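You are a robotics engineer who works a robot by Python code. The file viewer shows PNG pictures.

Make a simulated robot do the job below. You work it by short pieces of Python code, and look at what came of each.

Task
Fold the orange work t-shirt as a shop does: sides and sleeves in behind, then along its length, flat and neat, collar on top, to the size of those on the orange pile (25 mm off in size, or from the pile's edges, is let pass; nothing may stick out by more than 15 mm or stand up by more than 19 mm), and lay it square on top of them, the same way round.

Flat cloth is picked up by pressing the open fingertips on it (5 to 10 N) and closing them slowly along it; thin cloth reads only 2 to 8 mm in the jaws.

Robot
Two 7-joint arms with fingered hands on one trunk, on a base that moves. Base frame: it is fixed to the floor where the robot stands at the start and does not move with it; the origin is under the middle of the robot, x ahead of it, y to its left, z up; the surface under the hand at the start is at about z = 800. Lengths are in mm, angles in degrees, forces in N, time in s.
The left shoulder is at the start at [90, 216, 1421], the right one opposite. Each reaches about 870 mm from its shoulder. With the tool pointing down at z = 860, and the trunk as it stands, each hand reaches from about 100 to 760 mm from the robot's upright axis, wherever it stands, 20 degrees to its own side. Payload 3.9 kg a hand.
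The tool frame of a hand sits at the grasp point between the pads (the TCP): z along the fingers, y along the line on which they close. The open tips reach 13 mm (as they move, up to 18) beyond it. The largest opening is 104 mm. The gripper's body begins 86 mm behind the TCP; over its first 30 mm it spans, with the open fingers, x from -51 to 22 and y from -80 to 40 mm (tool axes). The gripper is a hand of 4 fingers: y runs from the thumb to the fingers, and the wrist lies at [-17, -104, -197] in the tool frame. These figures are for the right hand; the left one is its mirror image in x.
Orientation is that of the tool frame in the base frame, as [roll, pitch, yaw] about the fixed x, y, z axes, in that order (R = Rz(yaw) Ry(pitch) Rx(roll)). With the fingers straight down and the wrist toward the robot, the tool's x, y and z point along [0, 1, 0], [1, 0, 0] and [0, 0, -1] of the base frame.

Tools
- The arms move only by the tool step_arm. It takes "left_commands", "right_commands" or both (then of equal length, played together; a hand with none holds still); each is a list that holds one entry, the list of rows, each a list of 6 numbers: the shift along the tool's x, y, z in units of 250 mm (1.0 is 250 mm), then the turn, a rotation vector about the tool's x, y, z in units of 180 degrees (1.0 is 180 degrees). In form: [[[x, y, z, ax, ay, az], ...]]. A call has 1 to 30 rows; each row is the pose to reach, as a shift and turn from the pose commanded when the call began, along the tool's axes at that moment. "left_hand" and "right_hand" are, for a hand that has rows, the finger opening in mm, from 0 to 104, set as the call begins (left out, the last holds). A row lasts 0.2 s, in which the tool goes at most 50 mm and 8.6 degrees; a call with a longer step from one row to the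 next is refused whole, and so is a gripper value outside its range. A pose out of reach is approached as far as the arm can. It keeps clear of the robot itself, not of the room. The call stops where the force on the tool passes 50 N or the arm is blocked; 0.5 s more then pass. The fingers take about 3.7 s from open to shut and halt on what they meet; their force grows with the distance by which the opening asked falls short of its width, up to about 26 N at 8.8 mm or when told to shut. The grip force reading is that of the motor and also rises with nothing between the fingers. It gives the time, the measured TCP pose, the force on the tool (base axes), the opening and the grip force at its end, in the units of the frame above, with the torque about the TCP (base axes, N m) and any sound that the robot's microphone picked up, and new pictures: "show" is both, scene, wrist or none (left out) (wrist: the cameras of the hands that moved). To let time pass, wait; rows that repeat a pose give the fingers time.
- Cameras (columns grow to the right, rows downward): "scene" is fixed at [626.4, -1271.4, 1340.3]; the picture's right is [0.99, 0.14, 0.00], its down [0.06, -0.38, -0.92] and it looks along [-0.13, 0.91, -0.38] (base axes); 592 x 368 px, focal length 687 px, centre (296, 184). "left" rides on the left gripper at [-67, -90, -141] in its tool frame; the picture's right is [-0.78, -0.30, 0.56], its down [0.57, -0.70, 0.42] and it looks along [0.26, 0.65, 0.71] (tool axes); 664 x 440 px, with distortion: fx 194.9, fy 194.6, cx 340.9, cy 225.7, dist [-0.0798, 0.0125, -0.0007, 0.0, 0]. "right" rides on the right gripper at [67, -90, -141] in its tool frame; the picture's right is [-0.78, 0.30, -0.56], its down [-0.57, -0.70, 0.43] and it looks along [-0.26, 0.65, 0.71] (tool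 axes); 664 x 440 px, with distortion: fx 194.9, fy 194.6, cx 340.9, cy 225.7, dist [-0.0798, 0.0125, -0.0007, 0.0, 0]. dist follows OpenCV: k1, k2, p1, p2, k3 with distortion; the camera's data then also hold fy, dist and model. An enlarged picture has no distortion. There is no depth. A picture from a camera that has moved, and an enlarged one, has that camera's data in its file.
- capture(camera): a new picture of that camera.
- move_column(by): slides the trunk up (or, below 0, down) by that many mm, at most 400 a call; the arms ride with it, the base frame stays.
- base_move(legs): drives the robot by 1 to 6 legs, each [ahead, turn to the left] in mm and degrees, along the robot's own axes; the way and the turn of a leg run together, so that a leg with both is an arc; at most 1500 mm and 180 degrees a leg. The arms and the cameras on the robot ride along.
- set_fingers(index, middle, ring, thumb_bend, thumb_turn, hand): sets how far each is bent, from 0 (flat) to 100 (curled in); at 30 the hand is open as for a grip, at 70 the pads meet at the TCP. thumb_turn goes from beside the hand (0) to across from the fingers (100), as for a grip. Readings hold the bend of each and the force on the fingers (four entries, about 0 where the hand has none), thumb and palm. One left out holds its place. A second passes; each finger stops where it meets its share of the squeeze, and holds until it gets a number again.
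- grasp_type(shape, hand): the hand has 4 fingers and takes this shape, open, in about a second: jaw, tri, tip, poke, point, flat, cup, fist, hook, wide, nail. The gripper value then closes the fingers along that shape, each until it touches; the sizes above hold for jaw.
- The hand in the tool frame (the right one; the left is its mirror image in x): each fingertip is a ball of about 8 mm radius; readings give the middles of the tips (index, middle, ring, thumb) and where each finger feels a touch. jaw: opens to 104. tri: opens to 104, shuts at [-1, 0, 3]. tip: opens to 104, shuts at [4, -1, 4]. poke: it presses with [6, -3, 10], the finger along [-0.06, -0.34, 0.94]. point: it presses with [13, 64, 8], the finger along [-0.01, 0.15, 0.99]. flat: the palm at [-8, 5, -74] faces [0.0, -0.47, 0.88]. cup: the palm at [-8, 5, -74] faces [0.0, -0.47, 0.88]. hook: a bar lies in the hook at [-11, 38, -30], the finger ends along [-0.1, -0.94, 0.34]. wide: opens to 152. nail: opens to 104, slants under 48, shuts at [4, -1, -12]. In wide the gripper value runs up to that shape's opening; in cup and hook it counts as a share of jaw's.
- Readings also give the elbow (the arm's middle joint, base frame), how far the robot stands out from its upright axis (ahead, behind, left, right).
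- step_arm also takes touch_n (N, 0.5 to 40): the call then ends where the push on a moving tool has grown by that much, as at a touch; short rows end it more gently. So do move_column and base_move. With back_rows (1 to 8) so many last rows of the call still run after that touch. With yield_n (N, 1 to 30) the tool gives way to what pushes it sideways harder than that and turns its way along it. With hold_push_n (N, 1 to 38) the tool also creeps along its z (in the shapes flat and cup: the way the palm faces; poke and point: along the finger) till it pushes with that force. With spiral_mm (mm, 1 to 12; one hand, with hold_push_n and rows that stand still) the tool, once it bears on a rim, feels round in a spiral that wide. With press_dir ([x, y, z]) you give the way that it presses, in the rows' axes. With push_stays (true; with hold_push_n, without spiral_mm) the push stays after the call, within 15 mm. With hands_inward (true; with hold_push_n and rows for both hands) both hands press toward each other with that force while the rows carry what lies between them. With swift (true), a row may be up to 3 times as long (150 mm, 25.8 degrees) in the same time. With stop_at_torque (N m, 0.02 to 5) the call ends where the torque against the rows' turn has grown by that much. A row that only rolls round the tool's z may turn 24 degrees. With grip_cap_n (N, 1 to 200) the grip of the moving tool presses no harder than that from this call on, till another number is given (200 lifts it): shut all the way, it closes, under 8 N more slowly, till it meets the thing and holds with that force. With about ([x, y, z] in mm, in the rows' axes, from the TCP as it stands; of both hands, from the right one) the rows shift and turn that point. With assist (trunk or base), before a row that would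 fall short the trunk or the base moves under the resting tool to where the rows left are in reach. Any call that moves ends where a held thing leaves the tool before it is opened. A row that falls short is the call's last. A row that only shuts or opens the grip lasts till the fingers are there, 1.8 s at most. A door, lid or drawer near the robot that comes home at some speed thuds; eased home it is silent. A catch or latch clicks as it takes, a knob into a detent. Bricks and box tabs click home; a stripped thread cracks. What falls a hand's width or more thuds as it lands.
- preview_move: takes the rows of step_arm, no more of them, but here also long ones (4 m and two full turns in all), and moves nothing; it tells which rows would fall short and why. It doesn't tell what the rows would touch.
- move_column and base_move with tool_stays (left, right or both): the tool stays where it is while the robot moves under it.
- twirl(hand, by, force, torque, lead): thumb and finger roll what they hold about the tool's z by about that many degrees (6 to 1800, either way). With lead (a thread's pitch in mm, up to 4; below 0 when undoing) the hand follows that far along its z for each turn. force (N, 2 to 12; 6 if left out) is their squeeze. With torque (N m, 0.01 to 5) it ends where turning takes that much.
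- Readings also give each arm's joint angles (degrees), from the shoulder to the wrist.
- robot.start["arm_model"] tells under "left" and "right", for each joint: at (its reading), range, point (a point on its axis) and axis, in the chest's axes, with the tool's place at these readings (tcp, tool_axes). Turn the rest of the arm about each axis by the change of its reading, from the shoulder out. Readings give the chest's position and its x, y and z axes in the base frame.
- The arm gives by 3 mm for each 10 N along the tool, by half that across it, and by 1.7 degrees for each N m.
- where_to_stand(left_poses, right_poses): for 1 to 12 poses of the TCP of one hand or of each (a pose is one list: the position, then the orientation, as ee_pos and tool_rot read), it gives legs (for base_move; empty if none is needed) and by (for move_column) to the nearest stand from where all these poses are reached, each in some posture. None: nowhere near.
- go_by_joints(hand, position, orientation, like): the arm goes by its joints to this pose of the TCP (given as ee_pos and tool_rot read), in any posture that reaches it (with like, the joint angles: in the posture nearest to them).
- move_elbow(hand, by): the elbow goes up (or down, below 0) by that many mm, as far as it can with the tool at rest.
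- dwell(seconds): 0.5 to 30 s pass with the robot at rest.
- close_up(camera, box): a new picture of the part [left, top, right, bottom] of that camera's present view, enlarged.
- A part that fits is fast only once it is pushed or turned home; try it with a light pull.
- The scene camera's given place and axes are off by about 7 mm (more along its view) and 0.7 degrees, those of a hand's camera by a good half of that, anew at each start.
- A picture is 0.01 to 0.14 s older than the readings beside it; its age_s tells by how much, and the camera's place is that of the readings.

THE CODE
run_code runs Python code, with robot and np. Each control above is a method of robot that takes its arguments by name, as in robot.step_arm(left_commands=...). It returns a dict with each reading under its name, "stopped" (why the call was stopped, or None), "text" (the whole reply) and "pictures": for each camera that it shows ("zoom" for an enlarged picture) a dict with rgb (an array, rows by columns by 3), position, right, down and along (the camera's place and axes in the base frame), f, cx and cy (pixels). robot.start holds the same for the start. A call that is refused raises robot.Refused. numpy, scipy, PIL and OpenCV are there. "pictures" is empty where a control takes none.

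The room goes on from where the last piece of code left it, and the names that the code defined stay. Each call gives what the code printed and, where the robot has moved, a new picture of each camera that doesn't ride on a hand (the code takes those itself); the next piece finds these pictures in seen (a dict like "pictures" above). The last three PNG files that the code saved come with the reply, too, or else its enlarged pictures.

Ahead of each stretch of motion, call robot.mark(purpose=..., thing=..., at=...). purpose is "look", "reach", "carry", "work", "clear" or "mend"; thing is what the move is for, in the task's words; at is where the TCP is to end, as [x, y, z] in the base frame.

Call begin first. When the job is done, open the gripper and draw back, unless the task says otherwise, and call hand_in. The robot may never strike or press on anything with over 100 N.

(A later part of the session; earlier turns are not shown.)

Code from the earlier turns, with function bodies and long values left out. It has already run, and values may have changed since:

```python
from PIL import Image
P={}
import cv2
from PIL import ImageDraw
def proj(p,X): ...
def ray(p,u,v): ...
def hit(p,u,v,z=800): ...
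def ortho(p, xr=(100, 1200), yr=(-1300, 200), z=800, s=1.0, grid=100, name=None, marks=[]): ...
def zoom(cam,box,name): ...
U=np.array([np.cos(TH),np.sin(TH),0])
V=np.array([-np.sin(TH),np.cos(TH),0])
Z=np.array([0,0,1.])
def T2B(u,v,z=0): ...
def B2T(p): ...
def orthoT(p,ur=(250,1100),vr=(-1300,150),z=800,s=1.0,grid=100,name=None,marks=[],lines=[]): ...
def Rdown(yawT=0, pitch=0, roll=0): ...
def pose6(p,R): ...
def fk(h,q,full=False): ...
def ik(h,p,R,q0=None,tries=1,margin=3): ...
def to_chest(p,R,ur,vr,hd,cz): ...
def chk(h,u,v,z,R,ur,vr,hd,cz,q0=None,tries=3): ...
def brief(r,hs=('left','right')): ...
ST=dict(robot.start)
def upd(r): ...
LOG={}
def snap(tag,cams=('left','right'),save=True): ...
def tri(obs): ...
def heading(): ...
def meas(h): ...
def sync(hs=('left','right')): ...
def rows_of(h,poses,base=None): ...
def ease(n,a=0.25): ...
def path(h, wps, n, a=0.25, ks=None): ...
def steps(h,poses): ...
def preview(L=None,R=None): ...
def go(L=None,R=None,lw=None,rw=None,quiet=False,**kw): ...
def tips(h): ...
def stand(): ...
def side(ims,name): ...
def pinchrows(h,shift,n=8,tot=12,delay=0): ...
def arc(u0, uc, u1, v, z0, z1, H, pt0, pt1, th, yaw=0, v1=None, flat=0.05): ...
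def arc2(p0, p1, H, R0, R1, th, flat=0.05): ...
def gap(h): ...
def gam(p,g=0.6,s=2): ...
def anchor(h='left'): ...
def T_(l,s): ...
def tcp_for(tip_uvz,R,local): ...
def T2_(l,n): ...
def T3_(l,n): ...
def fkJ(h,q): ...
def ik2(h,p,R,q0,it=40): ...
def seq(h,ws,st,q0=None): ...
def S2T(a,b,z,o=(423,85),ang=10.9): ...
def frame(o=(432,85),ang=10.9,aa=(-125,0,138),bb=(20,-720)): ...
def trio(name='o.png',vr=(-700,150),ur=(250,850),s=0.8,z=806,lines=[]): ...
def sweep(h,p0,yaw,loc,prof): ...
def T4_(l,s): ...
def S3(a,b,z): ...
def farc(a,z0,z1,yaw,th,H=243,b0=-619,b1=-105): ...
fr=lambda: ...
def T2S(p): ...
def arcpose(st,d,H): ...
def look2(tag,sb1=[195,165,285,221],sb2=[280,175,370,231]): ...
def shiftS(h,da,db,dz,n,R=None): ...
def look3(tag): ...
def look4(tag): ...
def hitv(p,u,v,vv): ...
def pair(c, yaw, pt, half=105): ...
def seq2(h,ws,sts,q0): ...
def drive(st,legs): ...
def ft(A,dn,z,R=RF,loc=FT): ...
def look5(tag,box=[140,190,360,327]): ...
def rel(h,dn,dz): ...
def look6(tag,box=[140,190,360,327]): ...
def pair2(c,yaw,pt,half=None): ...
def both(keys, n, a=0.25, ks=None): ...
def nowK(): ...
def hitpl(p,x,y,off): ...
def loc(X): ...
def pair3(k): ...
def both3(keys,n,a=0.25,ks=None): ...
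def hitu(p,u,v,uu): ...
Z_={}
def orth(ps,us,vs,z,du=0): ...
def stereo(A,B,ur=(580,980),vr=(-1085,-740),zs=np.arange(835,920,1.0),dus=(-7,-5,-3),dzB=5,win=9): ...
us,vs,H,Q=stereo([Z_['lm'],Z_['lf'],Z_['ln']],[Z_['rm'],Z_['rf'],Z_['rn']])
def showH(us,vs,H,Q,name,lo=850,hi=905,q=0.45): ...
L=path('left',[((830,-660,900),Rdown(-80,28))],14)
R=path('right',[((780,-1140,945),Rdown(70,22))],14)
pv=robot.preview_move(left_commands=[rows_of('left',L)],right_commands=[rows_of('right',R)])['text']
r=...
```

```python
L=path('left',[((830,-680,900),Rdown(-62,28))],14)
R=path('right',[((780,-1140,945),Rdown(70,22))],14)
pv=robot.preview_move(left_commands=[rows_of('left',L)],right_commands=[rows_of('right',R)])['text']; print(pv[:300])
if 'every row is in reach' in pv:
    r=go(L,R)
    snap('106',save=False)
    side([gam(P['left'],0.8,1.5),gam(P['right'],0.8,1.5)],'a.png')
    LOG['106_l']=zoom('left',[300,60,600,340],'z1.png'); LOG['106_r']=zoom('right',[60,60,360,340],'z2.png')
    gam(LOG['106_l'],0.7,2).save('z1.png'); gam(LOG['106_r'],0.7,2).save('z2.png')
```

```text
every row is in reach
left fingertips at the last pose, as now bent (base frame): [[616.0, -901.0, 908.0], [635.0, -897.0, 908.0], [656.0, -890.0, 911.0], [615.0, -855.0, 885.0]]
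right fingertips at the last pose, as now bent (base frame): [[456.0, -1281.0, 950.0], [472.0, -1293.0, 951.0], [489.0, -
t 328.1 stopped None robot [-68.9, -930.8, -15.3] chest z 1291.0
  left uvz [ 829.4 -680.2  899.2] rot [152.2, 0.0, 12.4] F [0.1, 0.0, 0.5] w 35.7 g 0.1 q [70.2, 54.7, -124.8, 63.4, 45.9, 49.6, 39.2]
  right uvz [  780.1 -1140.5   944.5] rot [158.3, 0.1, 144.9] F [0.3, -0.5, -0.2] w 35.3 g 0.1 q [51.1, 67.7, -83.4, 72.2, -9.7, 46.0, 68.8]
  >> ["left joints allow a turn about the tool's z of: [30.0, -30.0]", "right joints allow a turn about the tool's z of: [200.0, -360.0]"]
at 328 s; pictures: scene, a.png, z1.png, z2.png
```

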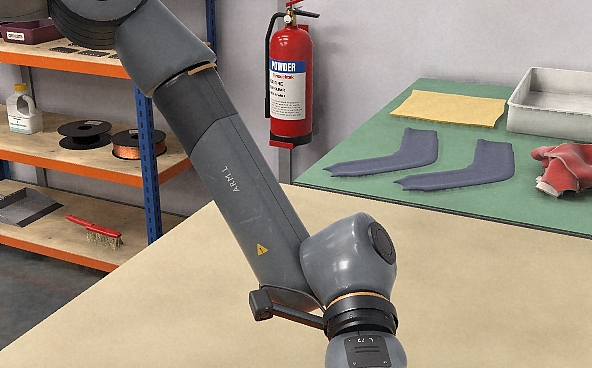

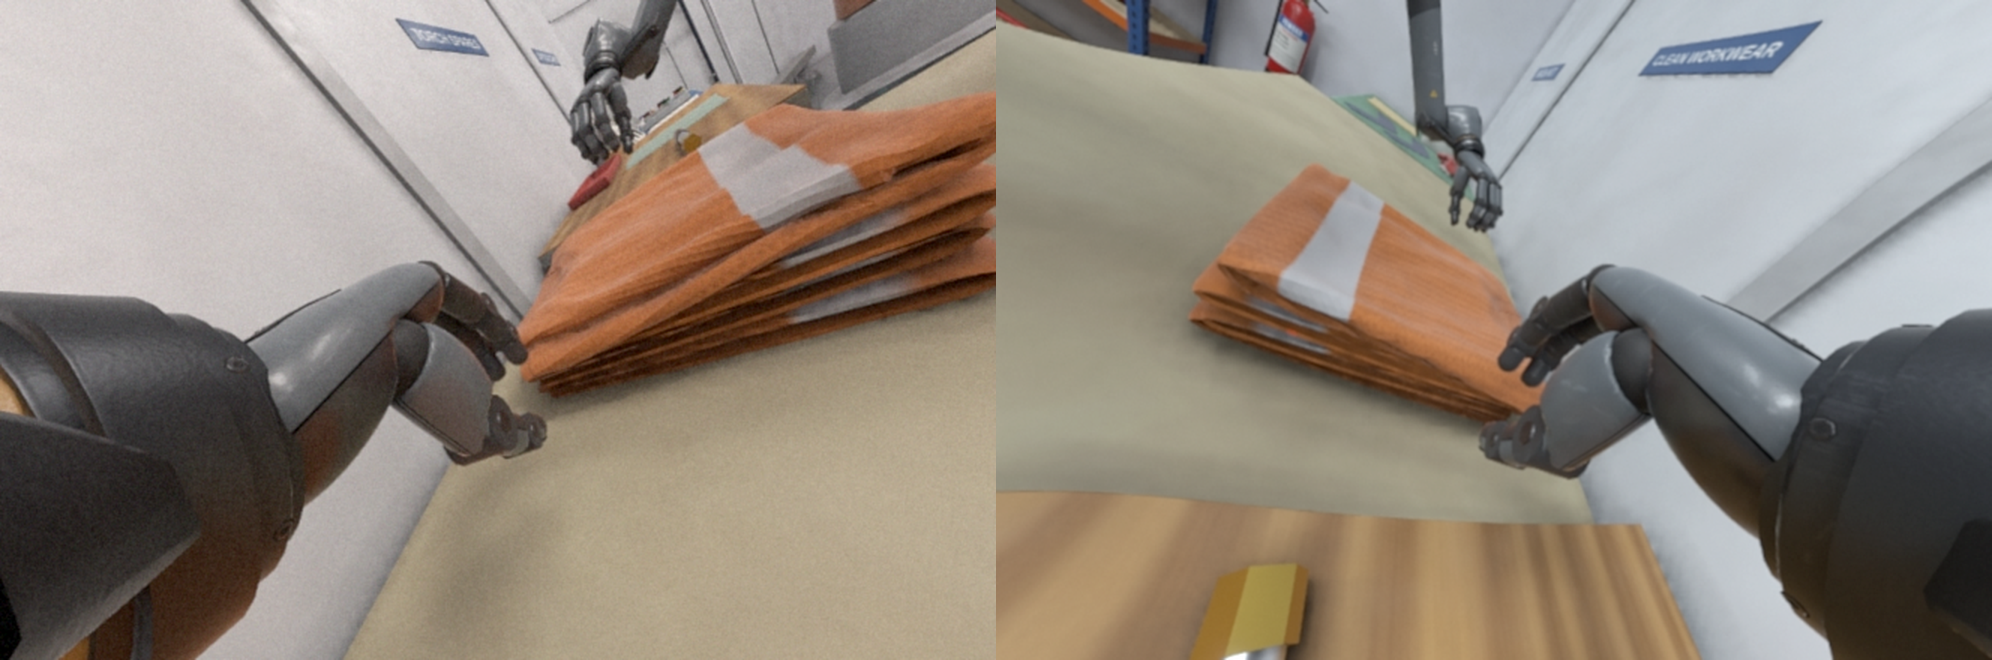

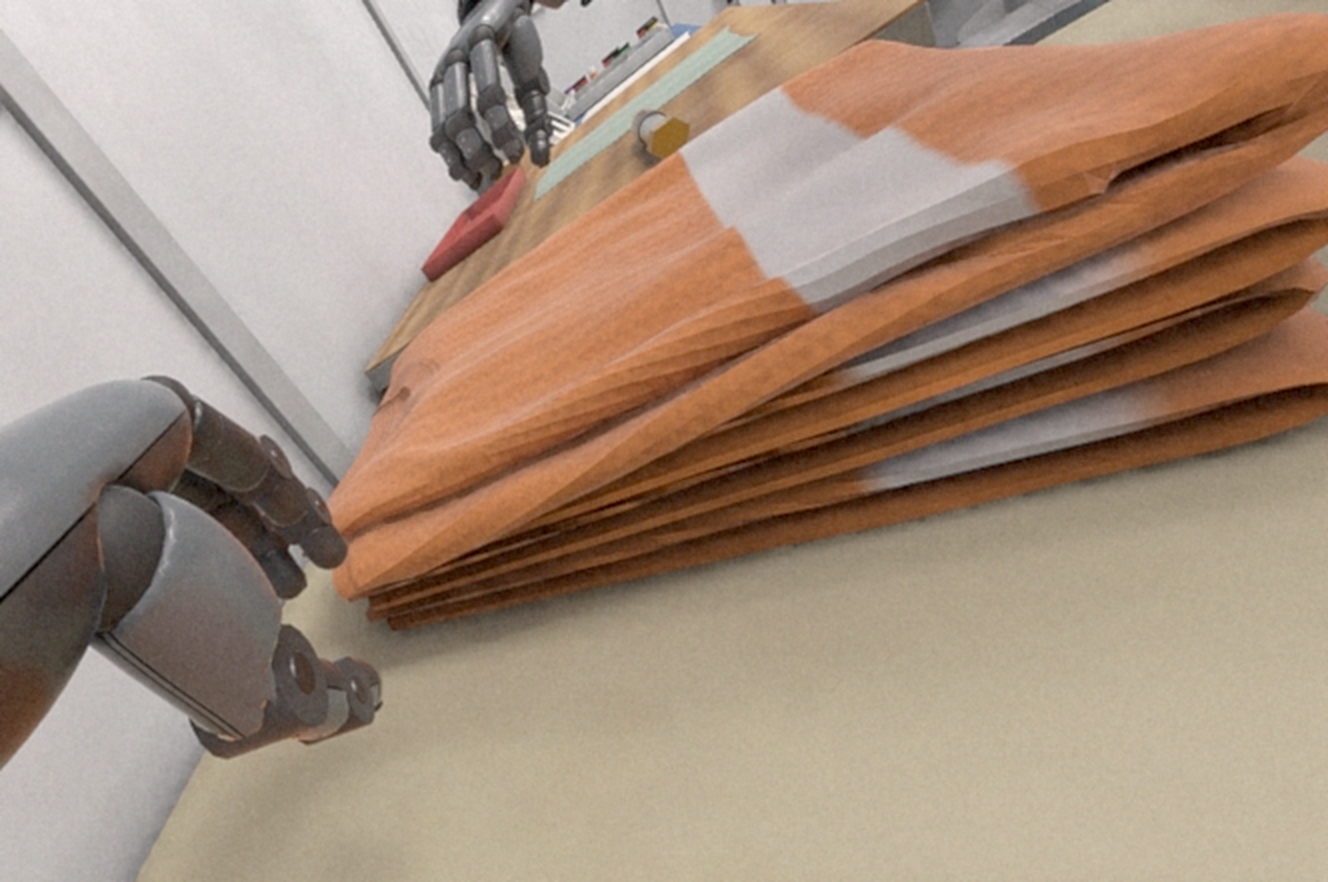

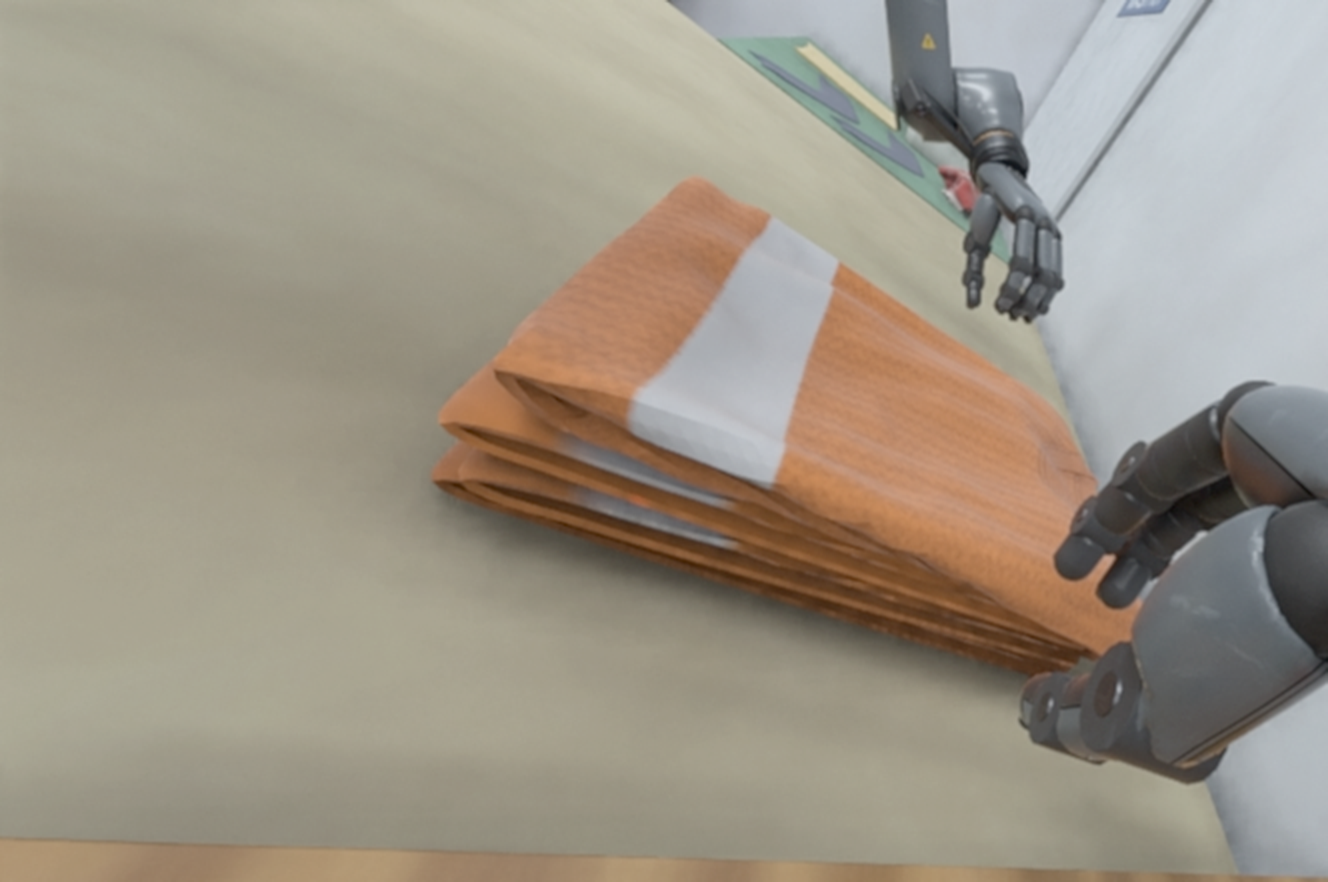

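```python
print(B2T(LOG['106_l']['position']))
for nm,(x,y),vv in [('corner',(345,592),-755),('e1',(450,555),-756),('e1 top',(440,528),-762),('e2',(600,468),-762),('e3',(750,385),-770),('e4',(900,305),-778),('top edge1',(430,505),-785),('top edge2',(600,420),-786),('top edge3',(800,305),-790),('pile top',(900,375),-783),('pile top2',(600,500),-783),('table',(700,565),-776),('pile far corner',(370,603),-781),('my shoulder',(333,505),-786)]:
    print(nm,hitv(LOG['106_l'],x/2,y/2,vv))
for (x,y) in [(518,440),(530,458),(600,513),(700,592),(760,640)]: print(B2T(hit(LOG['101_l'],x/2,y/2,862)).round())
for (x,y) in [(521,390),(560,428),(650,500),(770,592)]: print('top',B2T(hit(LOG['101_l'],x/2,y/2,876)).round())
p=zoom('left',[335,170,475,280],'z1.png'); gam(p,0.65,2).save('z1.png'); LOG['107_l']=p
p=zoom('right',[150,160,370,300],'z2.png'); gam(p,0.65,2).save('z2.png'); LOG['107_r']=p
```

```text
[ 700.91005567 -581.96423761  981.2       ]
corner [ 888. -755.  852.]
e1 [ 822. -756.  854.]
e1 top [ 821. -762.  865.]
e2 [ 752. -762.  866.]
e3 [ 705. -770.  871.]
e4 [ 669. -778.  873.]
top edge1 [ 833. -785.  865.]
top edge2 [ 749. -786.  872.]
top edge3 [ 686. -790.  880.]
pile top [ 672. -783.  848.]
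pile top2 [ 764. -783.  838.]
table [ 743. -776.  797.]
pile far corner [ 907. -781.  819.]
my shoulder [ 882. -786.  886.]
[ 883. -754.  862.]
[ 859. -751.  862.]
[ 783. -761.  862.]
[ 710. -771.  862.]
[ 678. -775.  862.]
top [ 911. -785.  876.]
top [ 850. -784.  876.]
top [ 761. -789.  876.]
top [ 687. -794.  876.]
at 328 s; pictures: z1.png, z2.png
```

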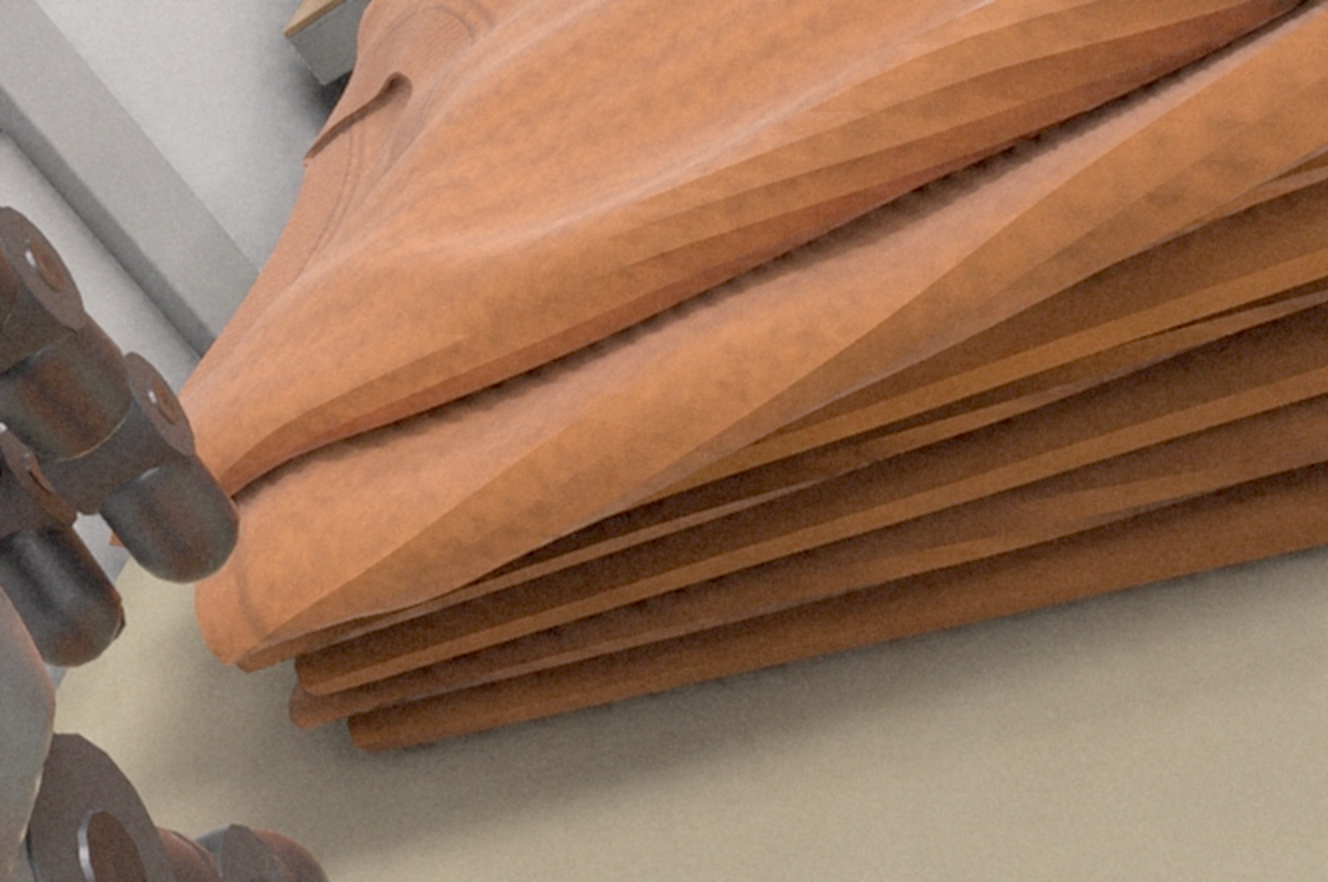

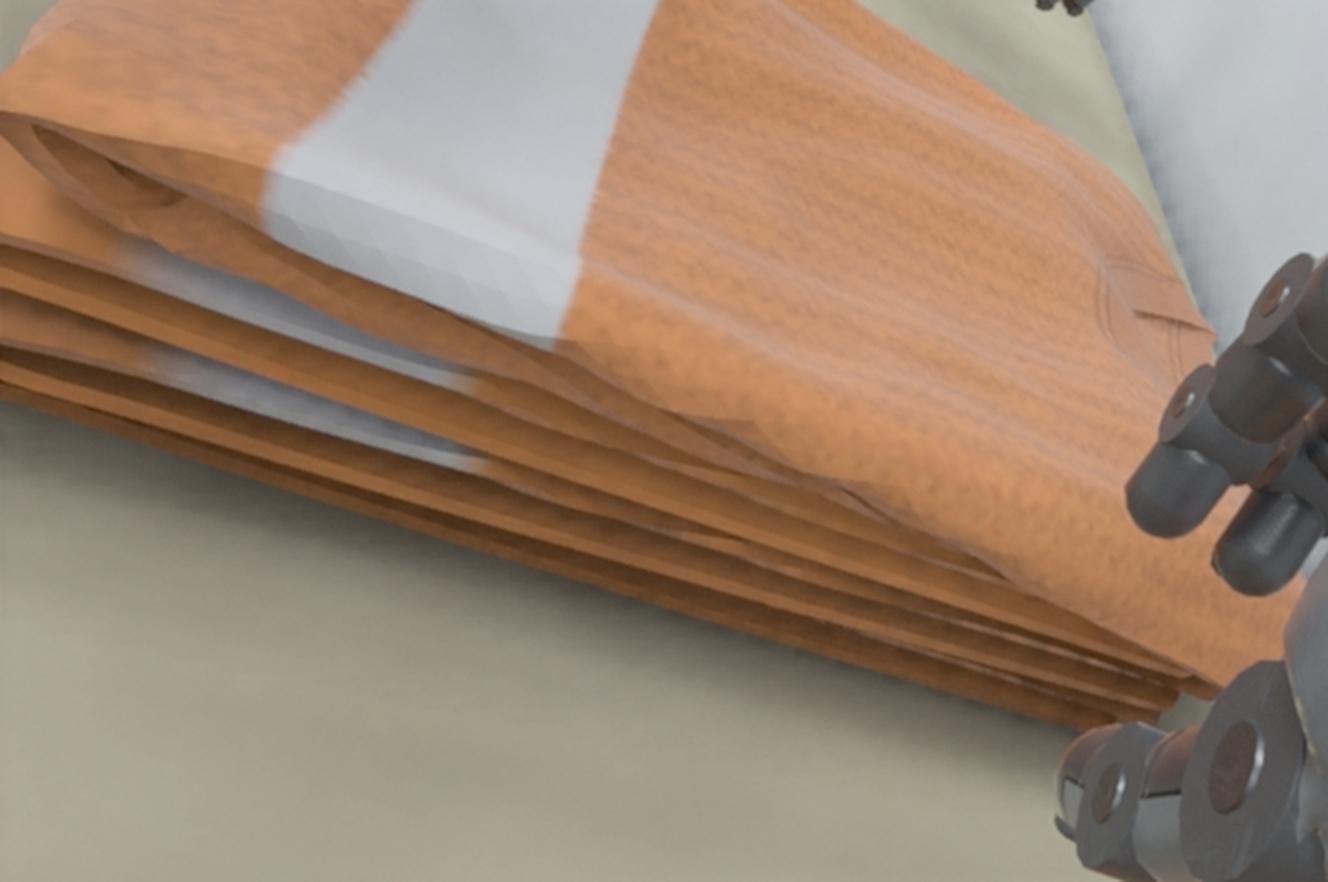

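```python
print(ST['left_fingertips'])
RP=Rdown(-88,29); FP=(0,26,4)
def lp(u,v,z,R=RP): return (tcp_for((u,v,z),R,FP),R)
for cz in (1291,1200,1150):
    print(cz,seq2('left',[lp(838,-730,848),lp(838,-772,850)],[(183,-914,0,cz)]*2,np.array(ST['left_joint angles'])))
r=upd(robot.move_column(by=-130,tool_stays='both')); brief(r); sync()
L=path('left',[lp(838,-722,862),lp(838,-738,848)],9)
preview(L)
```

```text
[[-9.0, 25.2, 4.4], [10.6, 25.2, 3.4], [32.3, 24.8, 0.0], [0.1, -25.4, 3.3]]
1291 [(39, [62, 31, -142, 25, 48, 76, 42], 0), (31, [63, 28, -142, 25, 49, 74, 43], 0)]
1200 [(10, [68, 35, -142, 25, 45, 84, 49], 0), (2, [69, 31, -142, 25, 46, 82, 51], 0)]
1150 [(0, [67, 40, -114, 25, 17, 85, 58], 0), (0, [61, 41, -85, 30, -10, 78, 65], 5)]
t 330.7 stopped None robot [-68.9, -930.8, -15.3] chest z 1161.3
  left uvz [ 830.3 -679.6  900.4] rot [152.2, 0.0, 12.6] F [0.4, -0.1, 0.2] w 35.7 g 0.2 q [88.6, 68.9, -129.8, 81.2, 39.1, 45.0, 48.6]
  right uvz [  780.4 -1140.3   945.1] rot [158.1, -0.1, 144.7] F [0.2, -0.5, -0.3] w 35.3 g 0.1 q [62.1, 79.7, -83.1, 83.3, -14.0, 48.4, 83.4]
L steps [15.5  4.4]
every row is in reach
left fingertips at the last pose, as now bent (base frame): [[603.0, -931.0, 847.0], [622.0, -936.0, 847.0], [643.0, -939.0, 850.0], [622.0, -890.0, 823.0]]
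at 331 s; pictures: scene
```

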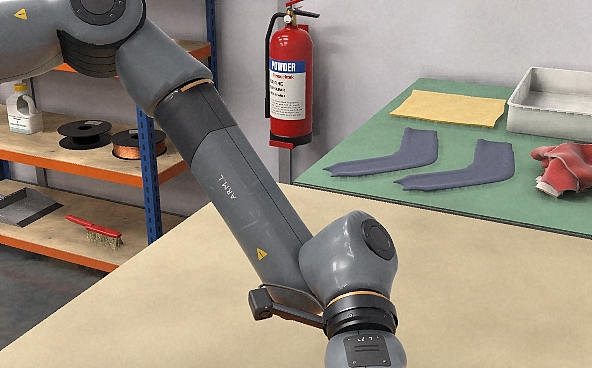

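```python
robot.mark(purpose='mend',thing='hem corner sticking out at the left of the folded orange t-shirt',at=[float(x) for x in T2B(*lp(838,-760,848)[0])])
L=path('left',[lp(838,-722,860),lp(838,-738,848),lp(838,-760,848)],15,a=0.3,ks=[0,0.55,0.78,1])
r=go(L,None)
print(tips('left'),anchor('left'),ST['left_finger forces'])
def look7(tag):
    snap(tag,save=False)
    side([gam(P['left'],0.8,1.5),gam(P['right'],0.8,1.5)],'a.png')
    LOG[tag+'_l']=zoom('left',[270,90,570,330],'z1.png'); gam(LOG[tag+'_l'],0.65,2).save('z1.png')
    LOG[tag+'_r']=zoom('right',[180,90,380,260],'z2.png'); gam(LOG[tag+'_r'],0.7,2).save('z2.png')
look7('109')
```

```text
t 334.7 stopped None robot [-68.9, -930.8, -15.3] chest z 1161.5
  left uvz [ 836.9 -735.8  838.3] rot [151.0, 0.1, -13.3] F [1.7, 1.7, 1.3] w 34.9 g 0.1 q [65.3, 38.2, -106.5, 26.3, 10.5, 80.6, 59.4]
  >> ["left joints allow a turn about the tool's z of: [0.0, -220.0]"]
[[ 828.8 -760.3  846.7]
 [ 847.9 -758.7  846.3]
 [ 870.  -756.3  850.3]
 [ 836.1 -714.3  823.3]] [1.2 2.1 1.3] [0.0, 0.1, 0.0, 0.0, 0.0, 0.0]
at 335 s; pictures: scene, a.png, z1.png, z2.png
```

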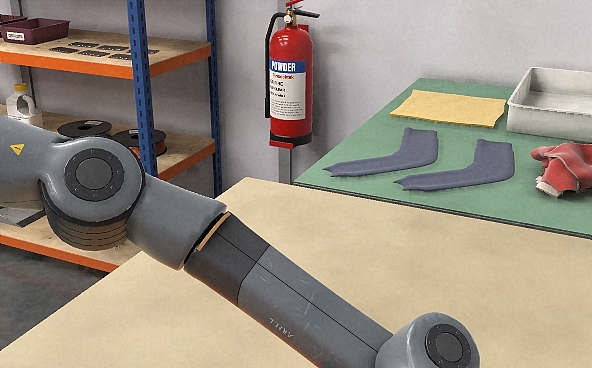

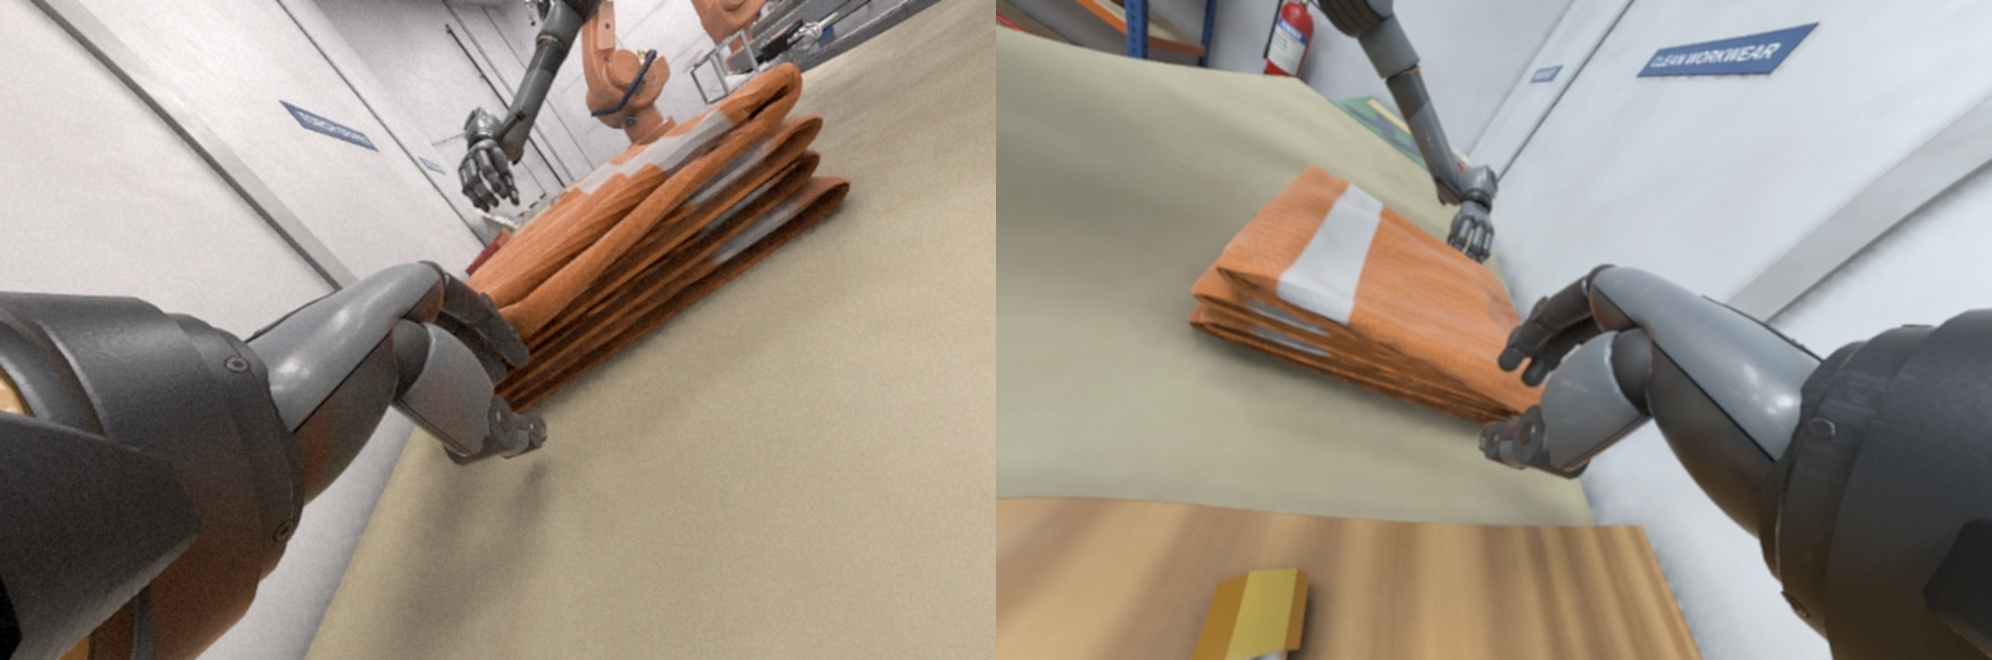

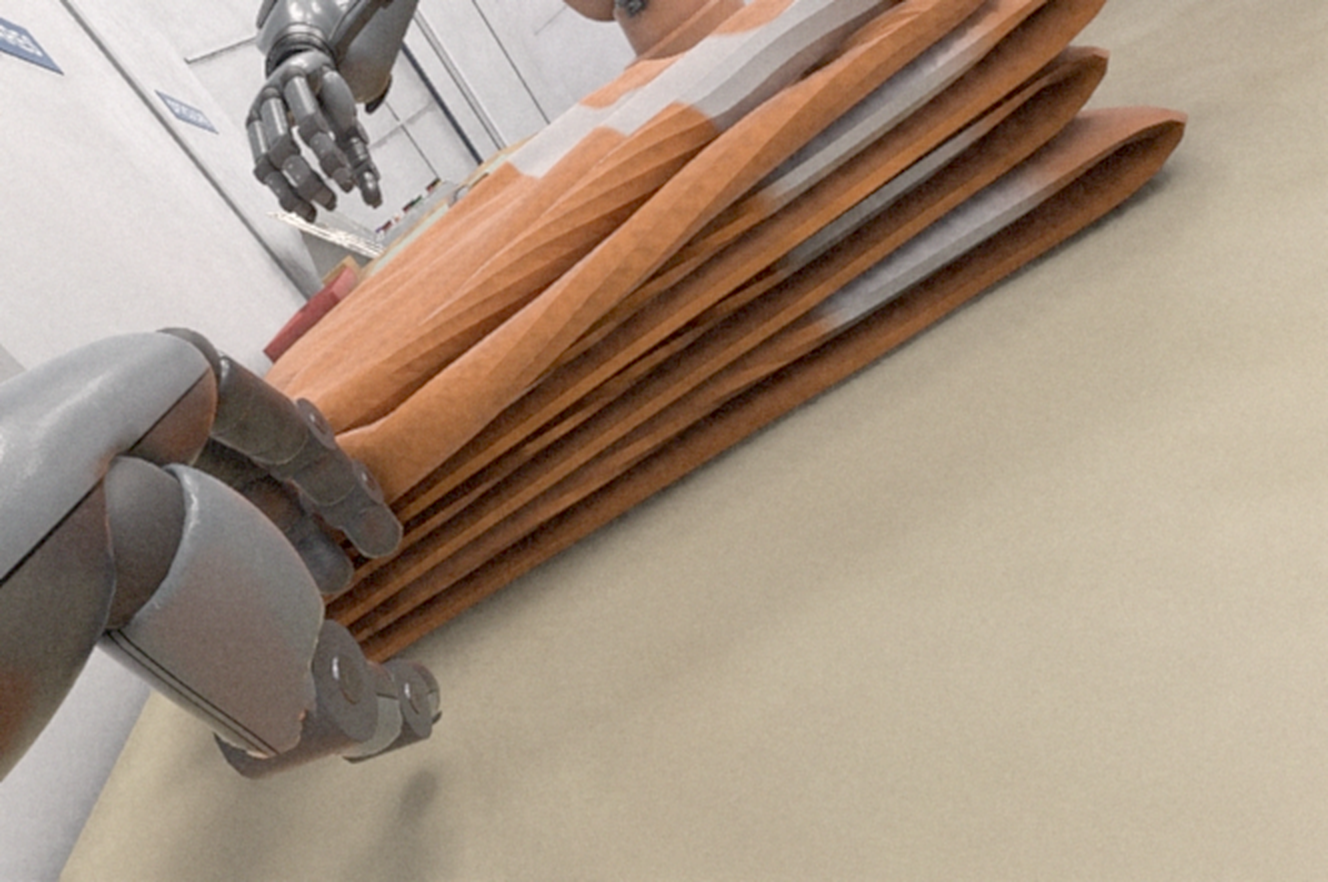

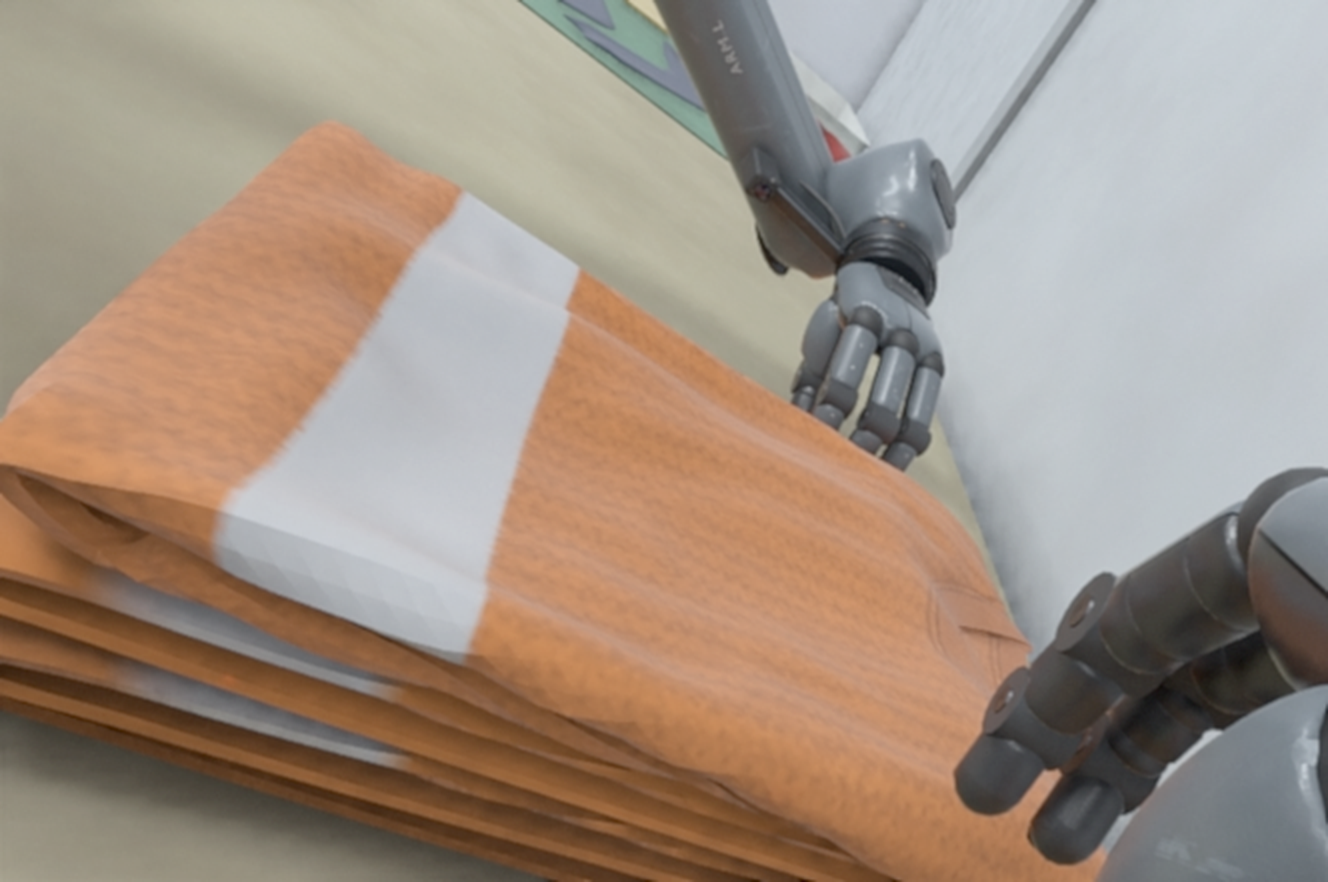

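```python
L=path('left',[lp(838,-769,853),lp(838,-779,857)],8,a=0.3)
r=go(L+[L[-1]]*2,None,touch_n=4.0)
print(tips('left'),anchor('left'),ST['left_finger forces'])
LOG['110_l0']=zoom('left',[270,90,570,330],'z3.png'); gam(LOG['110_l0'],0.65,2).save('z3.png')
L=path('left',[lp(830,-750,858),lp(790,-735,862)],7,a=0.3)
r=go(L,None)
snap('110',save=False)
LOG['110_l']=zoom('left',[270,90,570,330],'z1.png'); gam(LOG['110_l'],0.65,2).save('z1.png')
LOG['110_r']=zoom('right',[180,90,380,260],'z2.png'); gam(LOG['110_r'],0.7,2).save('z2.png')
```

```text
t 337.2 stopped None robot [-68.9, -930.8, -15.3] chest z 1161.4
  left uvz [ 836.2 -754.7  846.8] rot [151.0, 0.1, -13.3] F [1.1, 1.4, 0.6] w 35.7 g 0.1 q [67.0, 41.3, -104.7, 34.3, 8.5, 75.7, 60.5]
  >> ["left joints allow a turn about the tool's z of: [0.0, -220.0]"]
[[ 828.5 -777.8  854.5]
 [ 847.8 -778.2  855.5]
 [ 869.3 -775.2  858.8]
 [ 835.4 -733.2  831.8]] [0.7 1.6 0.6] [0.5, 0.0, 0.0, 0.1, 0.0, 0.0]
t 339.0 stopped None robot [-68.9, -930.8, -15.3] chest z 1161.4
  left uvz [ 788.8 -710.5  851.7] rot [151.2, 0.1, -13.3] F [0.7, -0.3, 0.3] w 35.7 g 0.1 q [65.2, 57.6, -101.2, 55.6, 3.7, 70.1, 57.9]
  >> ["left joints allow a turn about the tool's z of: [40.0, -260.0]"]
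at 339 s; pictures: scene, z3.png, z1.png, z2.png
```

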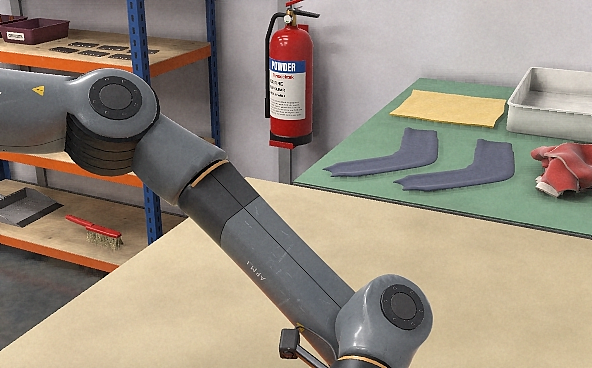

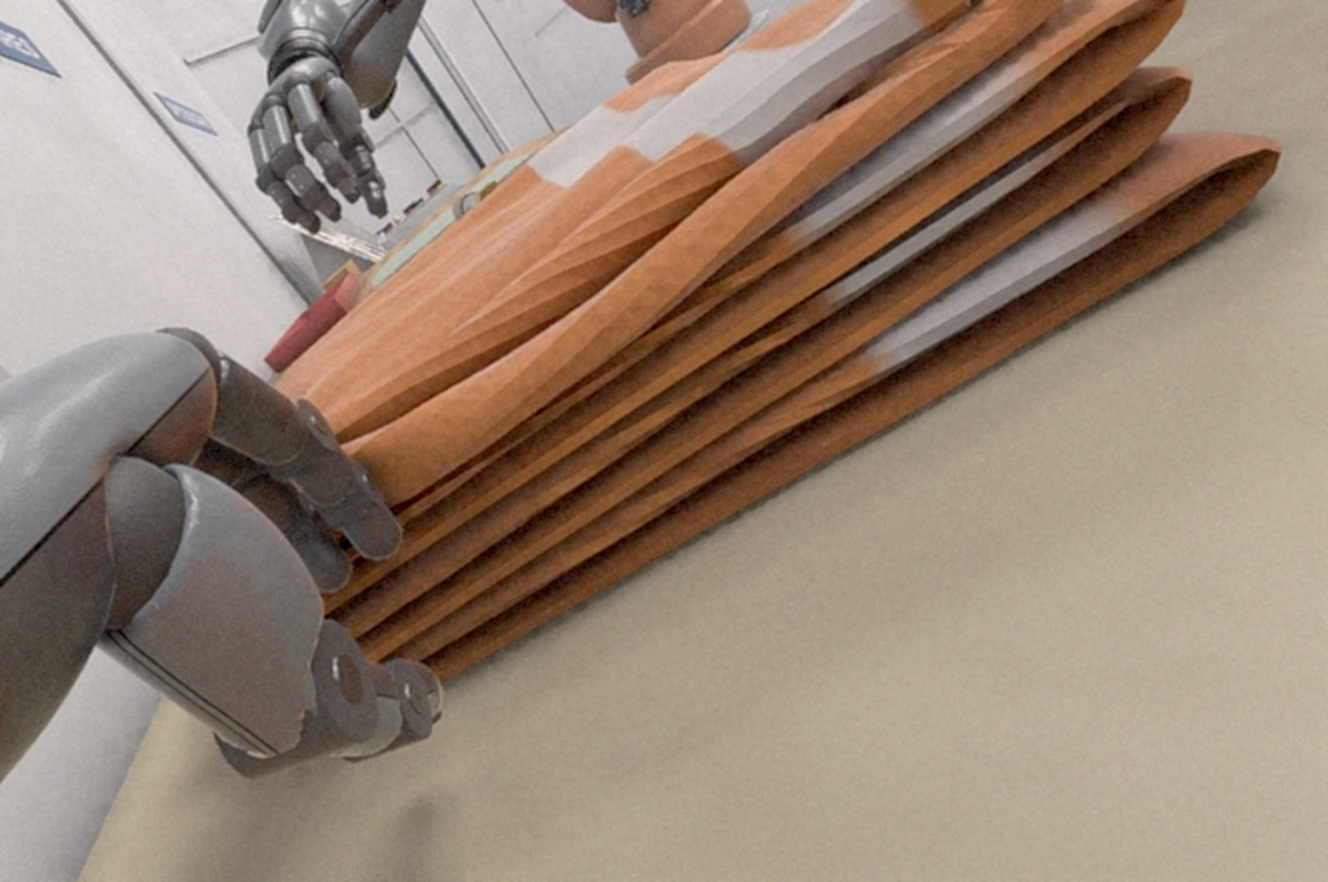

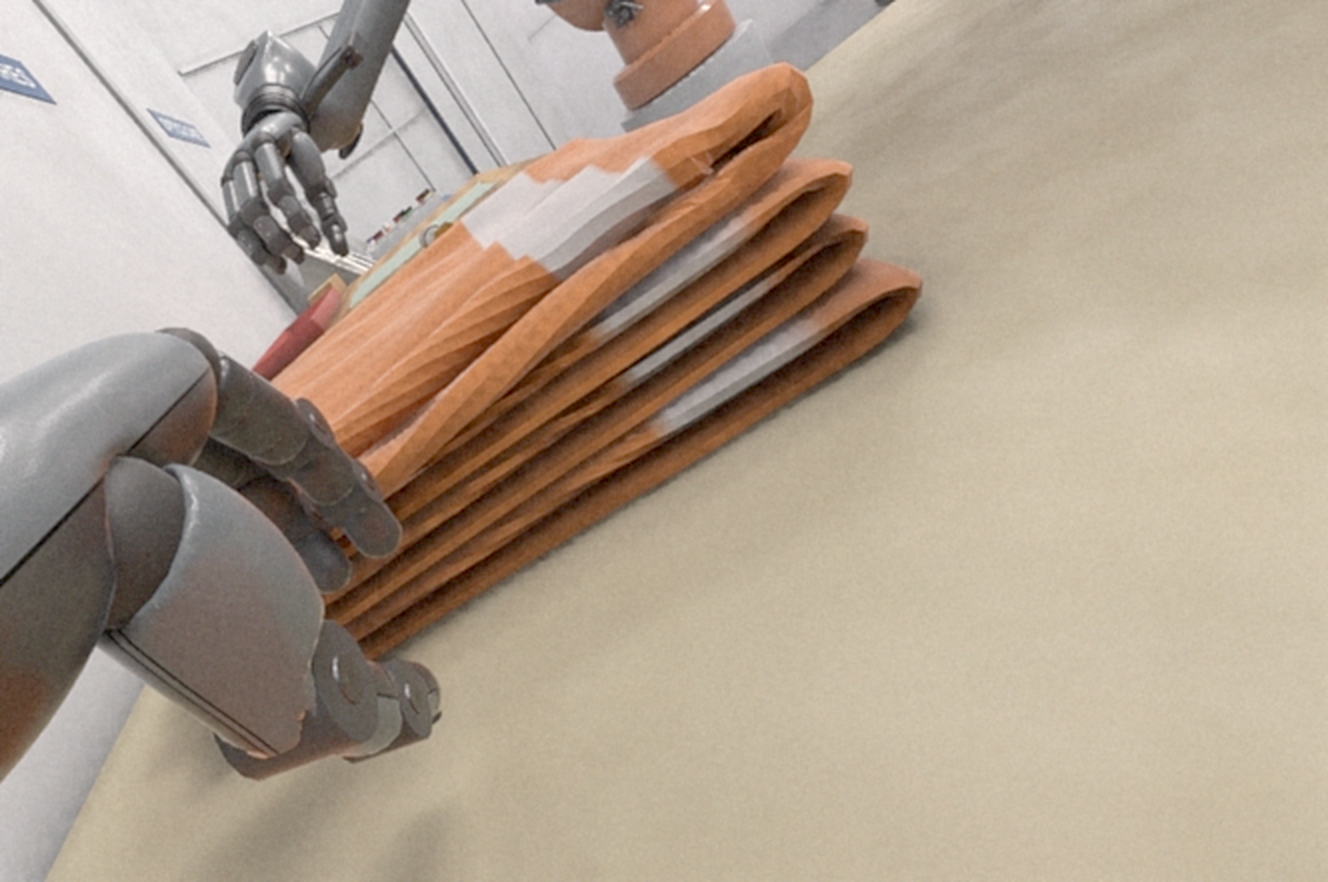

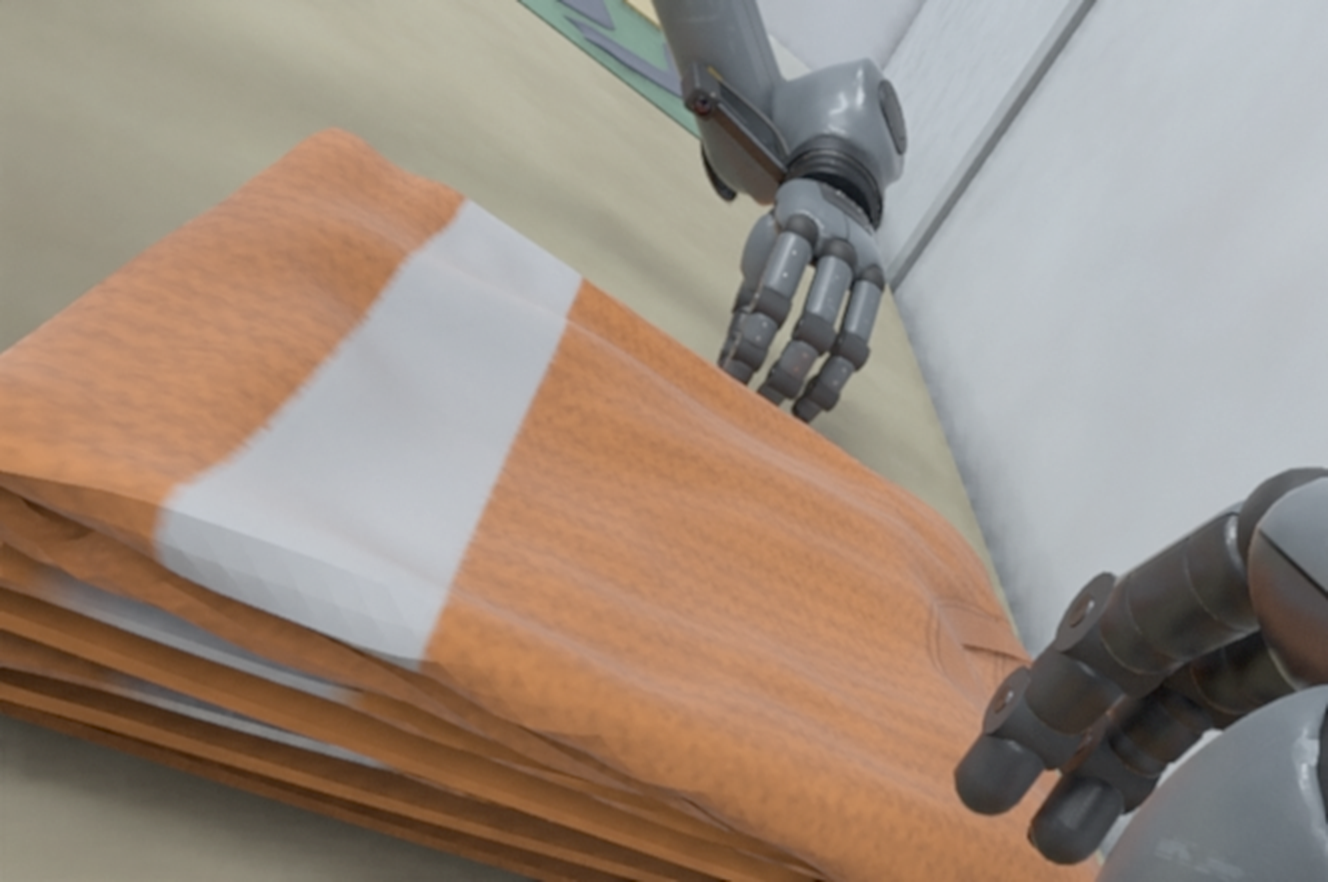

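```python
robot.mark(purpose='look',thing='folded orange t-shirt on the pile',at=[float(x) for x in T2B(830,-725,1000)])
L=path('left',[((800,-705,930),Rdown(-65,18)),((830,-722,1005),Rdown(-10,-2))],14)
R=path('right',[((830,-1120,1010),Rdown(10,-2))],14)
pv=robot.preview_move(left_commands=[rows_of('left',L)],right_commands=[rows_of('right',R)])['text']; print(pv[:300])
def top(tag,zl=870,box=None):
    snap(tag,save=False)
    for nm,cam,b in [('lf','left',[350,90,560,300]),('lm','left',[440,60,664,330]),('rf','right',[120,90,330,300]),('rm','right',[0,60,230,330])]:
        LOG[tag+'_'+nm]=zoom(cam,b,'z.png')
    side([gam(P['left'],0.8,1.5),gam(P['right'],0.8,1.5)],'a.png')
    box=box or [[(600,-783),(950,-783),(950,-1056),(600,-1056),(600,-783)]]
    side([orthoT(P['left'],ur=(540,1020),vr=(-1130,-730),z=zl,s=2.2,grid=25,lines=box),orthoT(P['right'],ur=(540,1020),vr=(-1130,-730),z=zl+5,s=2.2,grid=25,lines=box)],'o.png')
    side([gam(LOG[tag+'_lf'],0.7,1.5),gam(LOG[tag+'_rf'],0.7,1.5)],'z1.png')
    print(B2T(P['left']['position']).round(),B2T(P['right']['position']).round())
if 'every row is in reach' in pv:
    r=go(L,R); top('111')
```

```text
every row is in reach
left fingertips at the last pose, as now bent (base frame): [[626.0, -935.0, 999.0], [635.0, -917.0, 999.0], [644.0, -898.0, 1003.0], [584.0, -905.0, 1003.0]]
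right fingertips at the last pose, as now bent (base frame): [[527.0, -1293.0, 1005.0], [526.0, -1313.0, 1006.0], [524.
t 346.4 stopped None robot [-68.9, -930.8, -15.3] chest z 1161.0
  left uvz [ 829.8 -722.6 1004.1] rot [-177.9, 0.1, 64.2] F [0.1, -0.1, 0.3] w 35.7 g 0.0 q [42.0, 16.6, 11.7, 91.7, -161.7, 100.3, 172.9]
  right uvz [  829.4 -1119.7  1009.8] rot [-178.3, 0.1, 84.7] F [-0.1, 0.8, 0.4] w 35.3 g 0.0 q [41.8, 18.8, 12.3, 91.8, -159.9, 100.4, 172.7]
  >> ["left joints allow a turn about the tool's z of: [110.0, 0.0]", "right joints allow a turn about the tool's z of: [0.0, -110.0]"]
[ 733. -772. 1148.] [  734. -1070.  1153.]
at 346 s; pictures: scene, a.png, o.png, z1.png
```

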